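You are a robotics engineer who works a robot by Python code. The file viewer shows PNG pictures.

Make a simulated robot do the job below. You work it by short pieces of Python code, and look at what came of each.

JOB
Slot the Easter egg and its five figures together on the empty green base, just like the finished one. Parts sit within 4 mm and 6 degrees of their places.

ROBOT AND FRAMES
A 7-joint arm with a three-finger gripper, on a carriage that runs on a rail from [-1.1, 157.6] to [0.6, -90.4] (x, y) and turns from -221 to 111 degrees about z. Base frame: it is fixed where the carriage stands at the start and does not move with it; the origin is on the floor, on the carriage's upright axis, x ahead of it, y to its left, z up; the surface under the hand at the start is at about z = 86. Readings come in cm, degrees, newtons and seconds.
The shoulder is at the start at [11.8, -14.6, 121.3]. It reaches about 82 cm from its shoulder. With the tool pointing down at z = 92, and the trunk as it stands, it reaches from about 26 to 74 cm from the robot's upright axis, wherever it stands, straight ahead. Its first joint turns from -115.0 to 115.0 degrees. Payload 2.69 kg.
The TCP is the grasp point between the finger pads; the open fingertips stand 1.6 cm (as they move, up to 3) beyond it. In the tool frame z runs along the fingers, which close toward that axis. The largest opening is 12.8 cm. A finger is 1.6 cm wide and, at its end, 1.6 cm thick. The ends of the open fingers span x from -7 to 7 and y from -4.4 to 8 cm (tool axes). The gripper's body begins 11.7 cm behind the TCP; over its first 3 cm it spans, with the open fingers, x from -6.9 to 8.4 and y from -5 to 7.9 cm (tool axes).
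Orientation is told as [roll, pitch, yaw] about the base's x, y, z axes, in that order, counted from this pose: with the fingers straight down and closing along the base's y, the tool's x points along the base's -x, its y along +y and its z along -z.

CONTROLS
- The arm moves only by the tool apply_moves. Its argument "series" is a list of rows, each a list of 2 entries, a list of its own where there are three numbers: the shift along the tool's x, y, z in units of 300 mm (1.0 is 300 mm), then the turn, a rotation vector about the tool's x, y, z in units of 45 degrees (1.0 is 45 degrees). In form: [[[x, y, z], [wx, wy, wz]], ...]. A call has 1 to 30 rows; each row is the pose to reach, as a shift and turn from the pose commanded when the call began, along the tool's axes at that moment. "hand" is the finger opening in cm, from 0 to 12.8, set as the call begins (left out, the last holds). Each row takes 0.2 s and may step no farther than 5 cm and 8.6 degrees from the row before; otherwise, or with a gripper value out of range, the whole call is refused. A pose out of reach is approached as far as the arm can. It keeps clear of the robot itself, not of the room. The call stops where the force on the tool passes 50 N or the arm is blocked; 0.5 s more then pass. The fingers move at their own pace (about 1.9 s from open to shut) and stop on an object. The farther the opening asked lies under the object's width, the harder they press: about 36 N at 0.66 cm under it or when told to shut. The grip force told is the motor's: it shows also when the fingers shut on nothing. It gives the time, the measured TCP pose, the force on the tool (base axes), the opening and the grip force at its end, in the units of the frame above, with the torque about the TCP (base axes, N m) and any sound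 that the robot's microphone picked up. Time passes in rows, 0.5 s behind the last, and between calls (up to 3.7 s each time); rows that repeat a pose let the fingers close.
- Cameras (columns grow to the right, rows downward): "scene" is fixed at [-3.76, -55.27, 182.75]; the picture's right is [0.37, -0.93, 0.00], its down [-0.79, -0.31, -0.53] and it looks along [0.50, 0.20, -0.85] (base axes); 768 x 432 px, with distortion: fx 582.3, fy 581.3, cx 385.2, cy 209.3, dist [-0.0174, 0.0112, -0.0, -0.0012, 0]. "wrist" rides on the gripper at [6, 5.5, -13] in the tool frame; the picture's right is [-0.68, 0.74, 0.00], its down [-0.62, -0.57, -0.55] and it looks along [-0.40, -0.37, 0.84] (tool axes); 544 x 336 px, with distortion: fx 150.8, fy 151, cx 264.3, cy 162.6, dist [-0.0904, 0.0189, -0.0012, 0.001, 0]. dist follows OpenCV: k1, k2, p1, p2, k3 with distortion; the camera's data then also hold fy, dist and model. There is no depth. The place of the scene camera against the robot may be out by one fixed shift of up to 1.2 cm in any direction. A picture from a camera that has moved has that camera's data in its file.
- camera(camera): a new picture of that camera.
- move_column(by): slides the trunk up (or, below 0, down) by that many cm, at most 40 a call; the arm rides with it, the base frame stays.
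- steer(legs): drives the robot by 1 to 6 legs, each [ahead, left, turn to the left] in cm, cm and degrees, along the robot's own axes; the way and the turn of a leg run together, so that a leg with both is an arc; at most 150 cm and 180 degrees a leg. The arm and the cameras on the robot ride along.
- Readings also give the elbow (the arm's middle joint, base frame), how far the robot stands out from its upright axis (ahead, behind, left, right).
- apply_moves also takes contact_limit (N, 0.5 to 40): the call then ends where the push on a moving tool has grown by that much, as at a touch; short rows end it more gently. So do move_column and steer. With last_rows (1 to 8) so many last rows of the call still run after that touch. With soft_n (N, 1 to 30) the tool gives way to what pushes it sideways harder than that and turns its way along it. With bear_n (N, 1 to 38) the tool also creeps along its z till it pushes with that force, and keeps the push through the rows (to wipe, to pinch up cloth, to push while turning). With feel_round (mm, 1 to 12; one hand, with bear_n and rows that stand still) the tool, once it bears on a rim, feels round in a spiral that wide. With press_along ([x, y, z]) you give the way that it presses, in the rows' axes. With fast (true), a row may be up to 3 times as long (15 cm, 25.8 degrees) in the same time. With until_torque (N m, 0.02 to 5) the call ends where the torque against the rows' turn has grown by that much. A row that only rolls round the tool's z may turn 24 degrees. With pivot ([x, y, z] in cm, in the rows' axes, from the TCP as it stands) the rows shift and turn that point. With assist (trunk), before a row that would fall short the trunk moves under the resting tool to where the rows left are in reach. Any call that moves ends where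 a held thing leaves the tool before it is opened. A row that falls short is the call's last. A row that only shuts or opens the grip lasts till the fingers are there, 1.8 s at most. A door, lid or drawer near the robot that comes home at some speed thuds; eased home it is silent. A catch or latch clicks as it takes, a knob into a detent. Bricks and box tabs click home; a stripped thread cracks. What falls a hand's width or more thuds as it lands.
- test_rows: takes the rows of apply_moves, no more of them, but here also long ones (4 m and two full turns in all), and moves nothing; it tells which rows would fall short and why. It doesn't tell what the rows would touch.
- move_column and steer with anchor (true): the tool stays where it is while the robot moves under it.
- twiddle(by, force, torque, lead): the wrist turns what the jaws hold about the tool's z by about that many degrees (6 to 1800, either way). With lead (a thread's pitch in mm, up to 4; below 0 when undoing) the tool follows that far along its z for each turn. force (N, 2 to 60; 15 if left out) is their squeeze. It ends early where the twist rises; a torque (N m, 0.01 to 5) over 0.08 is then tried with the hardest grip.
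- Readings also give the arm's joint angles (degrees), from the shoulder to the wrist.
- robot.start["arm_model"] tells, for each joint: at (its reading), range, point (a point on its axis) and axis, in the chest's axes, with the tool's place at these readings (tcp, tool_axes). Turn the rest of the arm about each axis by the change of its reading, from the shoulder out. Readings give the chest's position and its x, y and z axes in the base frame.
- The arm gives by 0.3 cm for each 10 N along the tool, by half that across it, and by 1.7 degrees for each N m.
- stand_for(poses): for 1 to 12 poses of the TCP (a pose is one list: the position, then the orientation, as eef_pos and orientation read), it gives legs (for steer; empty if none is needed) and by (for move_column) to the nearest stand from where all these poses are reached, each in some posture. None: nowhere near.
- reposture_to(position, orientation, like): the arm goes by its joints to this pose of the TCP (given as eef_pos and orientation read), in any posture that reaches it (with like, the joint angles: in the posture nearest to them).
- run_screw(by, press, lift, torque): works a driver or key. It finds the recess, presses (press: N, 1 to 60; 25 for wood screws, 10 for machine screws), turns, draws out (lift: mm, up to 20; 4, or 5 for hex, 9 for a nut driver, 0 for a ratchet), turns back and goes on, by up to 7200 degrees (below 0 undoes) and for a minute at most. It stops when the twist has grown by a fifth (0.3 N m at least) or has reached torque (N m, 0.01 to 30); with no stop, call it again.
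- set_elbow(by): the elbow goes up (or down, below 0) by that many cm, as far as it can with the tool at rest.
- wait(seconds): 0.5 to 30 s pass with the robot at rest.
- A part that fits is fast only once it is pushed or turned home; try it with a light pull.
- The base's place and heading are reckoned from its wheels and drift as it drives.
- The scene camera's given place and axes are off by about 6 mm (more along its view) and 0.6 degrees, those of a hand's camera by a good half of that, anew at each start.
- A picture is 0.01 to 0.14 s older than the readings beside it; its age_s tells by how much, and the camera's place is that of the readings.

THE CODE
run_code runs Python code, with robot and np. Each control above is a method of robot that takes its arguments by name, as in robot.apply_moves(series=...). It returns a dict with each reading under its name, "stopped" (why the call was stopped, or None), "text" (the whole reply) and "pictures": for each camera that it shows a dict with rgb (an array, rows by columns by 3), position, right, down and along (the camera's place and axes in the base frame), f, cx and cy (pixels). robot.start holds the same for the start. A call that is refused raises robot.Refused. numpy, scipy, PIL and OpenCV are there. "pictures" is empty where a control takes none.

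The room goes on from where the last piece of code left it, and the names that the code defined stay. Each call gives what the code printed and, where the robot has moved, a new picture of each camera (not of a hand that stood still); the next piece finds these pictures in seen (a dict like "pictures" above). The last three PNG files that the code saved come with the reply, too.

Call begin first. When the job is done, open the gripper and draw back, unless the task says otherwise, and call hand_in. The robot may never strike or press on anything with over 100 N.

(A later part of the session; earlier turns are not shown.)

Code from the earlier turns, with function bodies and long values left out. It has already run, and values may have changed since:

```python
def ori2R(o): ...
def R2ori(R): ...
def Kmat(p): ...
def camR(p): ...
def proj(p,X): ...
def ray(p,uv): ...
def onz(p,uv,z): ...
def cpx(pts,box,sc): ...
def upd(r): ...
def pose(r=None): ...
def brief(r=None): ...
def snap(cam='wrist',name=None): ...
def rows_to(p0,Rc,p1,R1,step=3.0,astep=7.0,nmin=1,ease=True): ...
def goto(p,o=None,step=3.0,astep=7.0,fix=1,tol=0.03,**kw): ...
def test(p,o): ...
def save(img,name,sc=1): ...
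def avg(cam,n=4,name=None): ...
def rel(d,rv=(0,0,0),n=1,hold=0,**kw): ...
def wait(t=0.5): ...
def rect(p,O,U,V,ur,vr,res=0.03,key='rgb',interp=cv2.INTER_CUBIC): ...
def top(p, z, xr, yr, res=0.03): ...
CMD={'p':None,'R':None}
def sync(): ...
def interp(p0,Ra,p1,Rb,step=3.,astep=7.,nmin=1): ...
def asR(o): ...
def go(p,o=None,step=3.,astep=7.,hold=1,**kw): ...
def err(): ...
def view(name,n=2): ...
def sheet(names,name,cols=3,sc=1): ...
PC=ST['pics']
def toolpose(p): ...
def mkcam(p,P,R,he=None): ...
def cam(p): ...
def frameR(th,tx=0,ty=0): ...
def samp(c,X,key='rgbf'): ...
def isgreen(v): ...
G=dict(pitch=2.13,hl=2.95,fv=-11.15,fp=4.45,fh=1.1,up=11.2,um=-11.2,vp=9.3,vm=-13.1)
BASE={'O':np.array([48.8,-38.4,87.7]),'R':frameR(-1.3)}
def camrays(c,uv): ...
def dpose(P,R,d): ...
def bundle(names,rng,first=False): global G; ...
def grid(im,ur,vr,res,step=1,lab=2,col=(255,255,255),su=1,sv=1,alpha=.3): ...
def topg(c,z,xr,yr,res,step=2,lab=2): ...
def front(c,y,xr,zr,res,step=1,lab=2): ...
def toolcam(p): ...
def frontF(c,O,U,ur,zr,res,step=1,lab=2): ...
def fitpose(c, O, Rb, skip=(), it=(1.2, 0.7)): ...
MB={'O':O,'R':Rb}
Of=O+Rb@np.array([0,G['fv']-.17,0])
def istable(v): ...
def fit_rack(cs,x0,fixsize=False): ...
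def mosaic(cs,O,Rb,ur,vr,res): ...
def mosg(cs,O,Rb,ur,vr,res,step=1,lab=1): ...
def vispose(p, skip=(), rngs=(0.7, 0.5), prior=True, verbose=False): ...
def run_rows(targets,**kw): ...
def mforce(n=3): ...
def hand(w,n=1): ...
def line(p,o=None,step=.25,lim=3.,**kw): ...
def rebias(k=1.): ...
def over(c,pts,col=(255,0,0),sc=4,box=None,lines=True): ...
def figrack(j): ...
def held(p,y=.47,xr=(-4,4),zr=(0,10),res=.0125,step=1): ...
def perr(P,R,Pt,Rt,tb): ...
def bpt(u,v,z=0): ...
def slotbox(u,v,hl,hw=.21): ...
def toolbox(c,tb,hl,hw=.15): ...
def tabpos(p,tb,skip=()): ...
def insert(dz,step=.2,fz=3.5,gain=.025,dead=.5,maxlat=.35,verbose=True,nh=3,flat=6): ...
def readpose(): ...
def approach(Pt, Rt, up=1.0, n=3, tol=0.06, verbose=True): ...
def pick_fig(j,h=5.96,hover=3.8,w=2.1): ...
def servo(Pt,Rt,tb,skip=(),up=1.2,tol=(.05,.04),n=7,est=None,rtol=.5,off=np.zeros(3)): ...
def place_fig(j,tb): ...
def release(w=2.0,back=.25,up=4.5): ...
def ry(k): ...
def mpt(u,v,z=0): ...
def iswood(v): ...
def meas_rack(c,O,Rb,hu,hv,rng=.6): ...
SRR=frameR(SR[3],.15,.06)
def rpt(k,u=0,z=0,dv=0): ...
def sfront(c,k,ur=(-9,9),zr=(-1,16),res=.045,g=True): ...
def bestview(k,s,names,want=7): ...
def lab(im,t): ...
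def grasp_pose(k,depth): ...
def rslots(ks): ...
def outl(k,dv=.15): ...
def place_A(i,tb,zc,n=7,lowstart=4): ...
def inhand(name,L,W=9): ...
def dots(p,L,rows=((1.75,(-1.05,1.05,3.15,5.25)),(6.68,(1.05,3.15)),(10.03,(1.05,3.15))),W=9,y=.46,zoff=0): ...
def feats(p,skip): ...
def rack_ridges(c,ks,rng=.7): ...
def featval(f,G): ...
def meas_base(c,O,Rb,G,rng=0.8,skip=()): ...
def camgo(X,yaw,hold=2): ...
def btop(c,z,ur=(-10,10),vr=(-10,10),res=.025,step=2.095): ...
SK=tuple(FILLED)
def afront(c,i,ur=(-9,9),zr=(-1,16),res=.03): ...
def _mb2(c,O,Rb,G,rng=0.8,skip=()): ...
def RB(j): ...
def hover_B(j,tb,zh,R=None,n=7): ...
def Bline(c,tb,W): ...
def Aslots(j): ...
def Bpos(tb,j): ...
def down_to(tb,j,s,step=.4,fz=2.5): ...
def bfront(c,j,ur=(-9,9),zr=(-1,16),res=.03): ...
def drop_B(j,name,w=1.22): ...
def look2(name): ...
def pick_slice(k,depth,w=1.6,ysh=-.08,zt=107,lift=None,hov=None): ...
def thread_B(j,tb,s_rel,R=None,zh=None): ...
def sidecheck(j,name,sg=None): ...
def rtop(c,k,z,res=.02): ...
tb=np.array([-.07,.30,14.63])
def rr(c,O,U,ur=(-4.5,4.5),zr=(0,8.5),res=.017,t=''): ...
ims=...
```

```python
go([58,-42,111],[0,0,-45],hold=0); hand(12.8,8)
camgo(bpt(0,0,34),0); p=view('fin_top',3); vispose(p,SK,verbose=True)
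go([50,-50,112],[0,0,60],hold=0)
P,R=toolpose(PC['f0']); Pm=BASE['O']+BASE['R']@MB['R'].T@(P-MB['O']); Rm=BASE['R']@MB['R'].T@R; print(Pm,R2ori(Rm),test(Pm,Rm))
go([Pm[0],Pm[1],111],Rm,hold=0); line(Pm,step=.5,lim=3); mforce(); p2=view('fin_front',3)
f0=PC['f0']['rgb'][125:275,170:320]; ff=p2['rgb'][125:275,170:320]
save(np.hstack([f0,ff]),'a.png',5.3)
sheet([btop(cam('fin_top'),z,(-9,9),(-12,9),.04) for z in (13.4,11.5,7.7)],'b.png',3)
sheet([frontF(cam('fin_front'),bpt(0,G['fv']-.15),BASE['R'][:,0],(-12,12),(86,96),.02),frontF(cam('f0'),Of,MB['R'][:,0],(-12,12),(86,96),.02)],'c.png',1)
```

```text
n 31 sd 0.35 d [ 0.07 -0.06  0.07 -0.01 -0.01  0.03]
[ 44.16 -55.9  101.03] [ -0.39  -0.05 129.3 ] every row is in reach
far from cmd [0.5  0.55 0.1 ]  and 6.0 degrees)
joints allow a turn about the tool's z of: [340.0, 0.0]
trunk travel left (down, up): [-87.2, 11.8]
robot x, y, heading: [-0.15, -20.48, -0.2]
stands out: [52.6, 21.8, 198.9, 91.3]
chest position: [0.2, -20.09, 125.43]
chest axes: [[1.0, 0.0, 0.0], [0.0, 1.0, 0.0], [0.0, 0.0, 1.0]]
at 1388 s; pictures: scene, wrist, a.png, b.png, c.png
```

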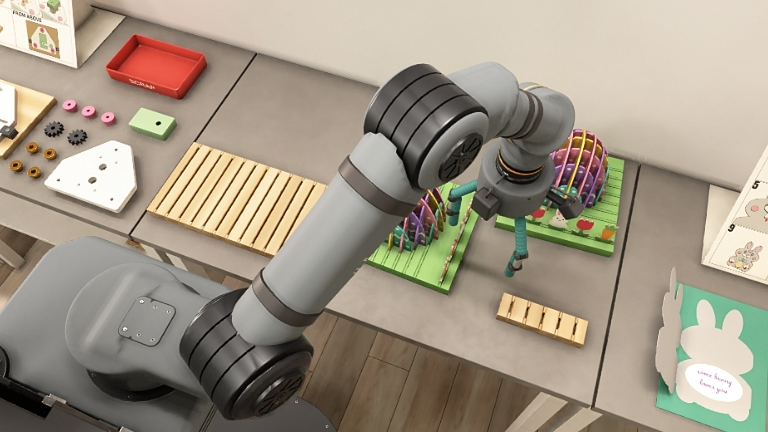

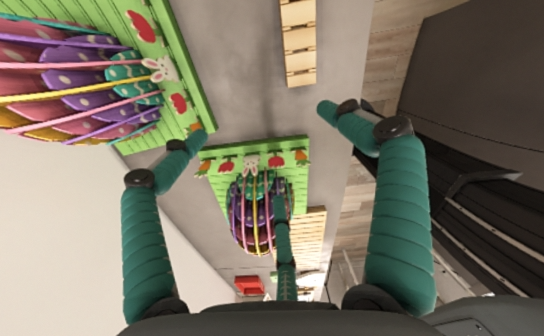

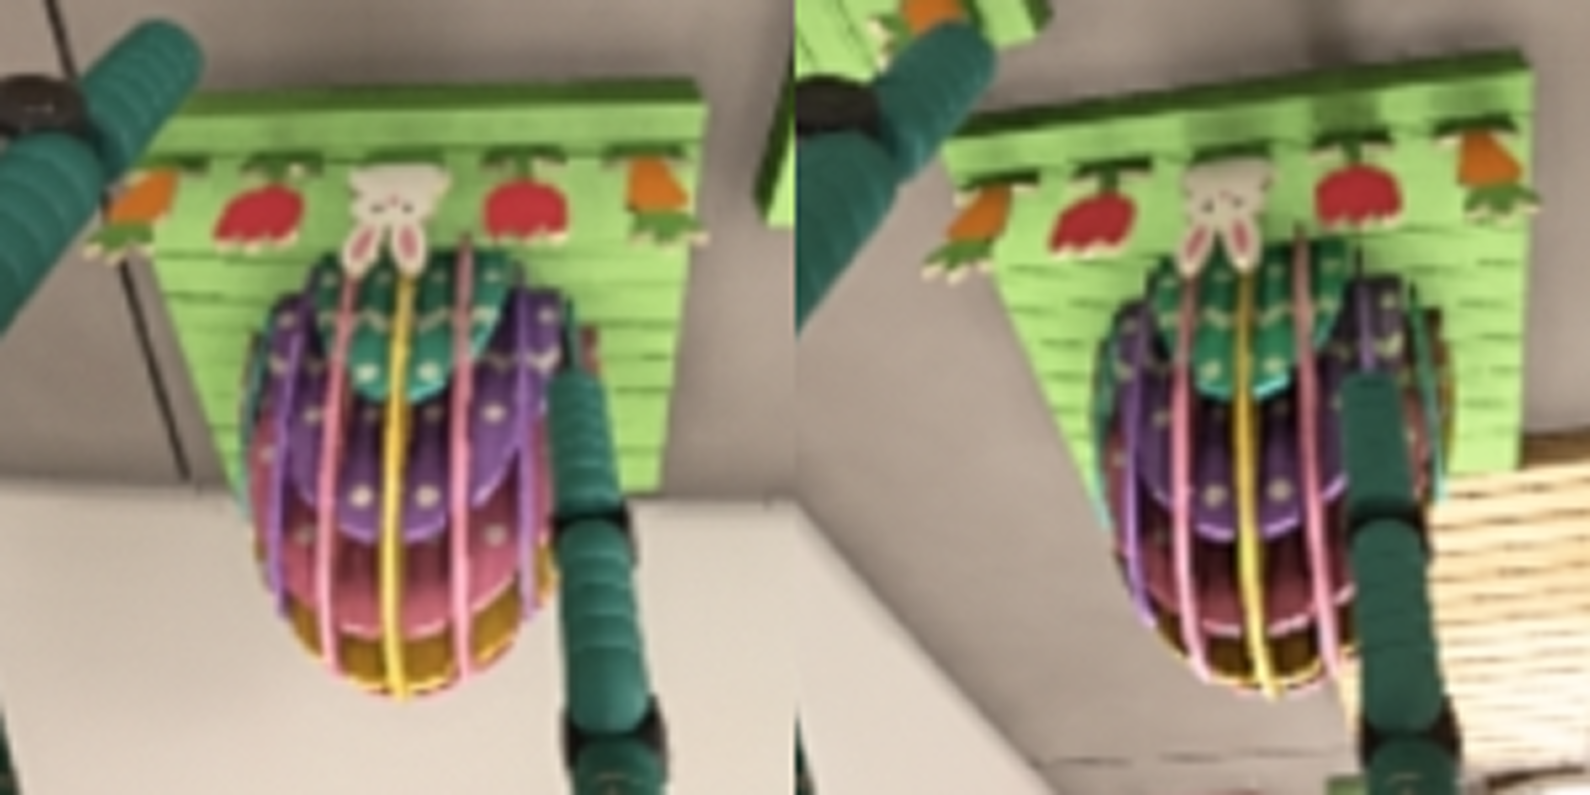

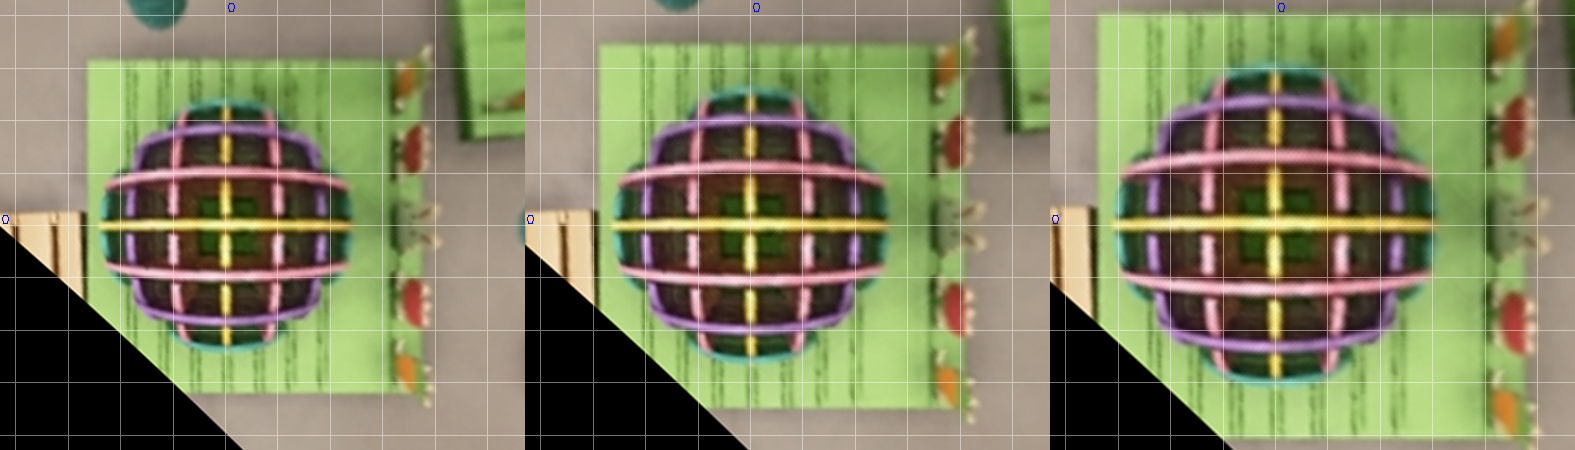

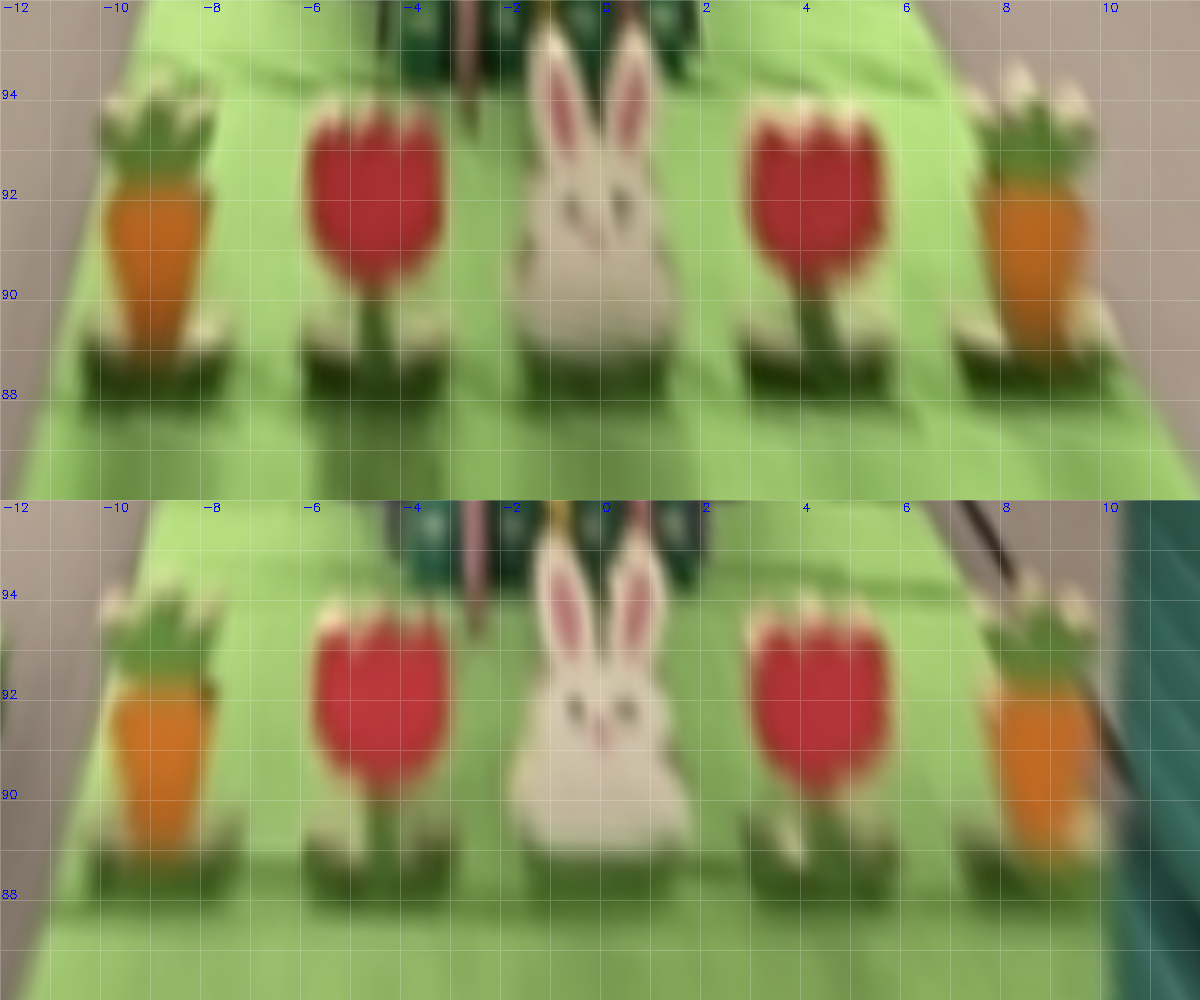

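```python
sync(); r=line(CMD['p']+[0,0,12],step=.8,lim=4); brief(); sync()
go([44,-45,120],[0,0,60],hold=0); go([42,-10,122],[0,0,0],hold=3); wait(3); brief()
q=avg('scene',3,'final'); a=PC['scene0']['rgb']
save(np.hstack([a[110:360,330:640],q['rgb'][110:360,330:640]]),'a.png',2.6)
```

```text
t 1393.1 pos [44.52, -55.23, 111.51] ori [-0.5, -0.1, 123.7] F [0.1, 0.9, -0.6] M [0.0, 0.01, 0.03] w 12.76 gf 0.1 stop None
t 1401.9 pos [42.24, -10.08, 121.64] ori [0.1, -0.1, -0.1] F [0.3, -0.7, 0.4] M [-0.01, 0.04, 0.0] w 12.76 gf 0.0 stop None
at 1402 s; pictures: scene, wrist, a.png
```

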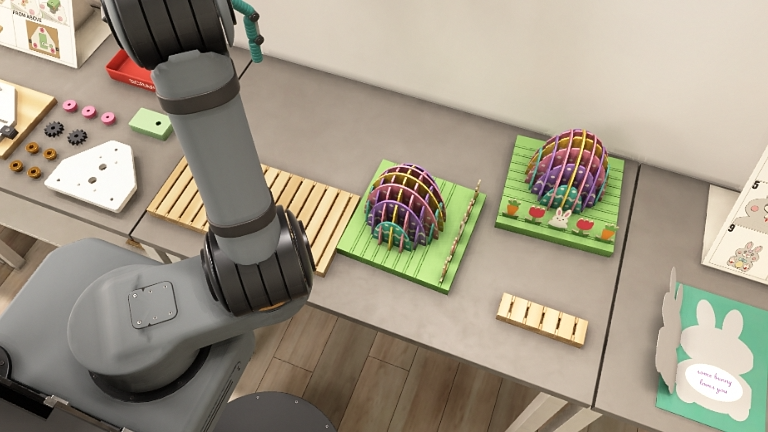

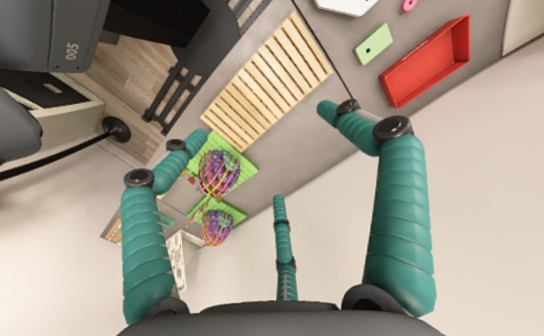

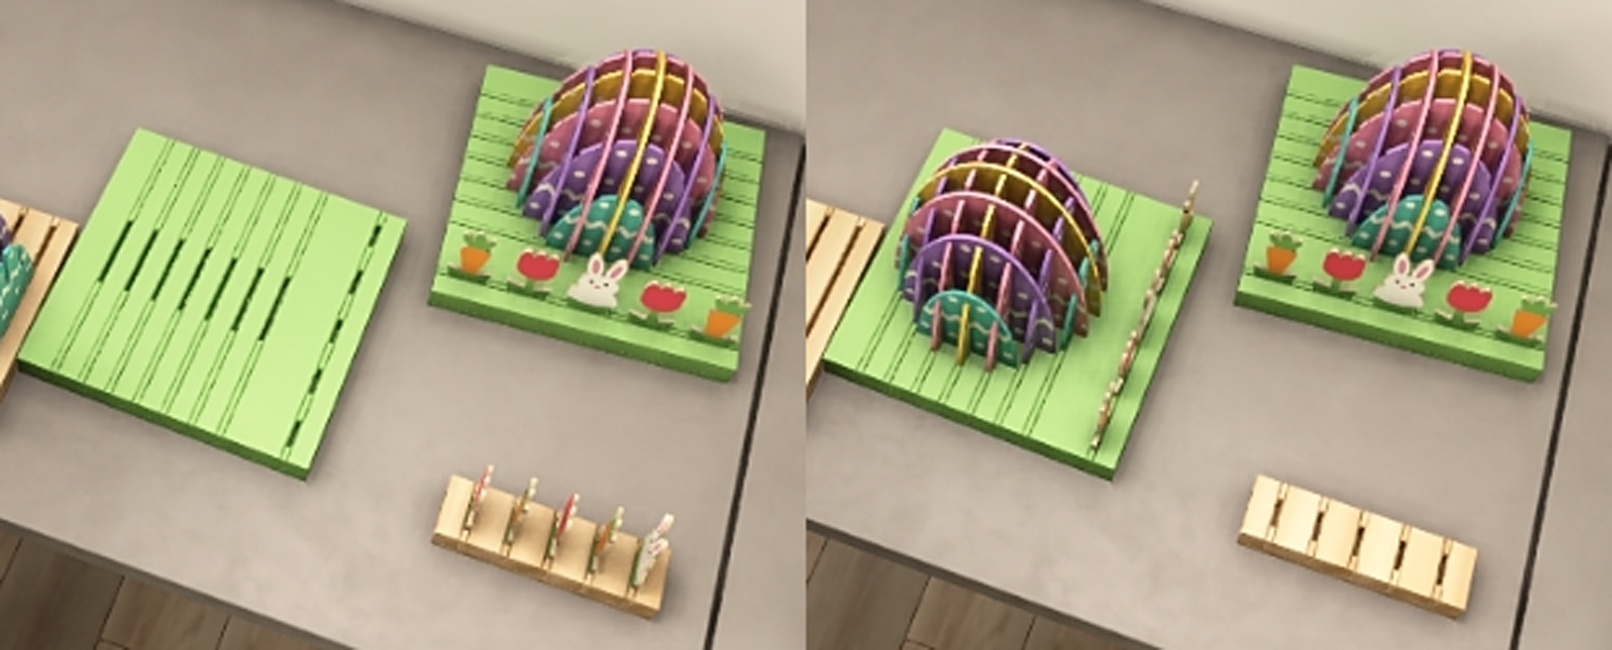

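Request:
hand_in()

```text
Handed in.
```

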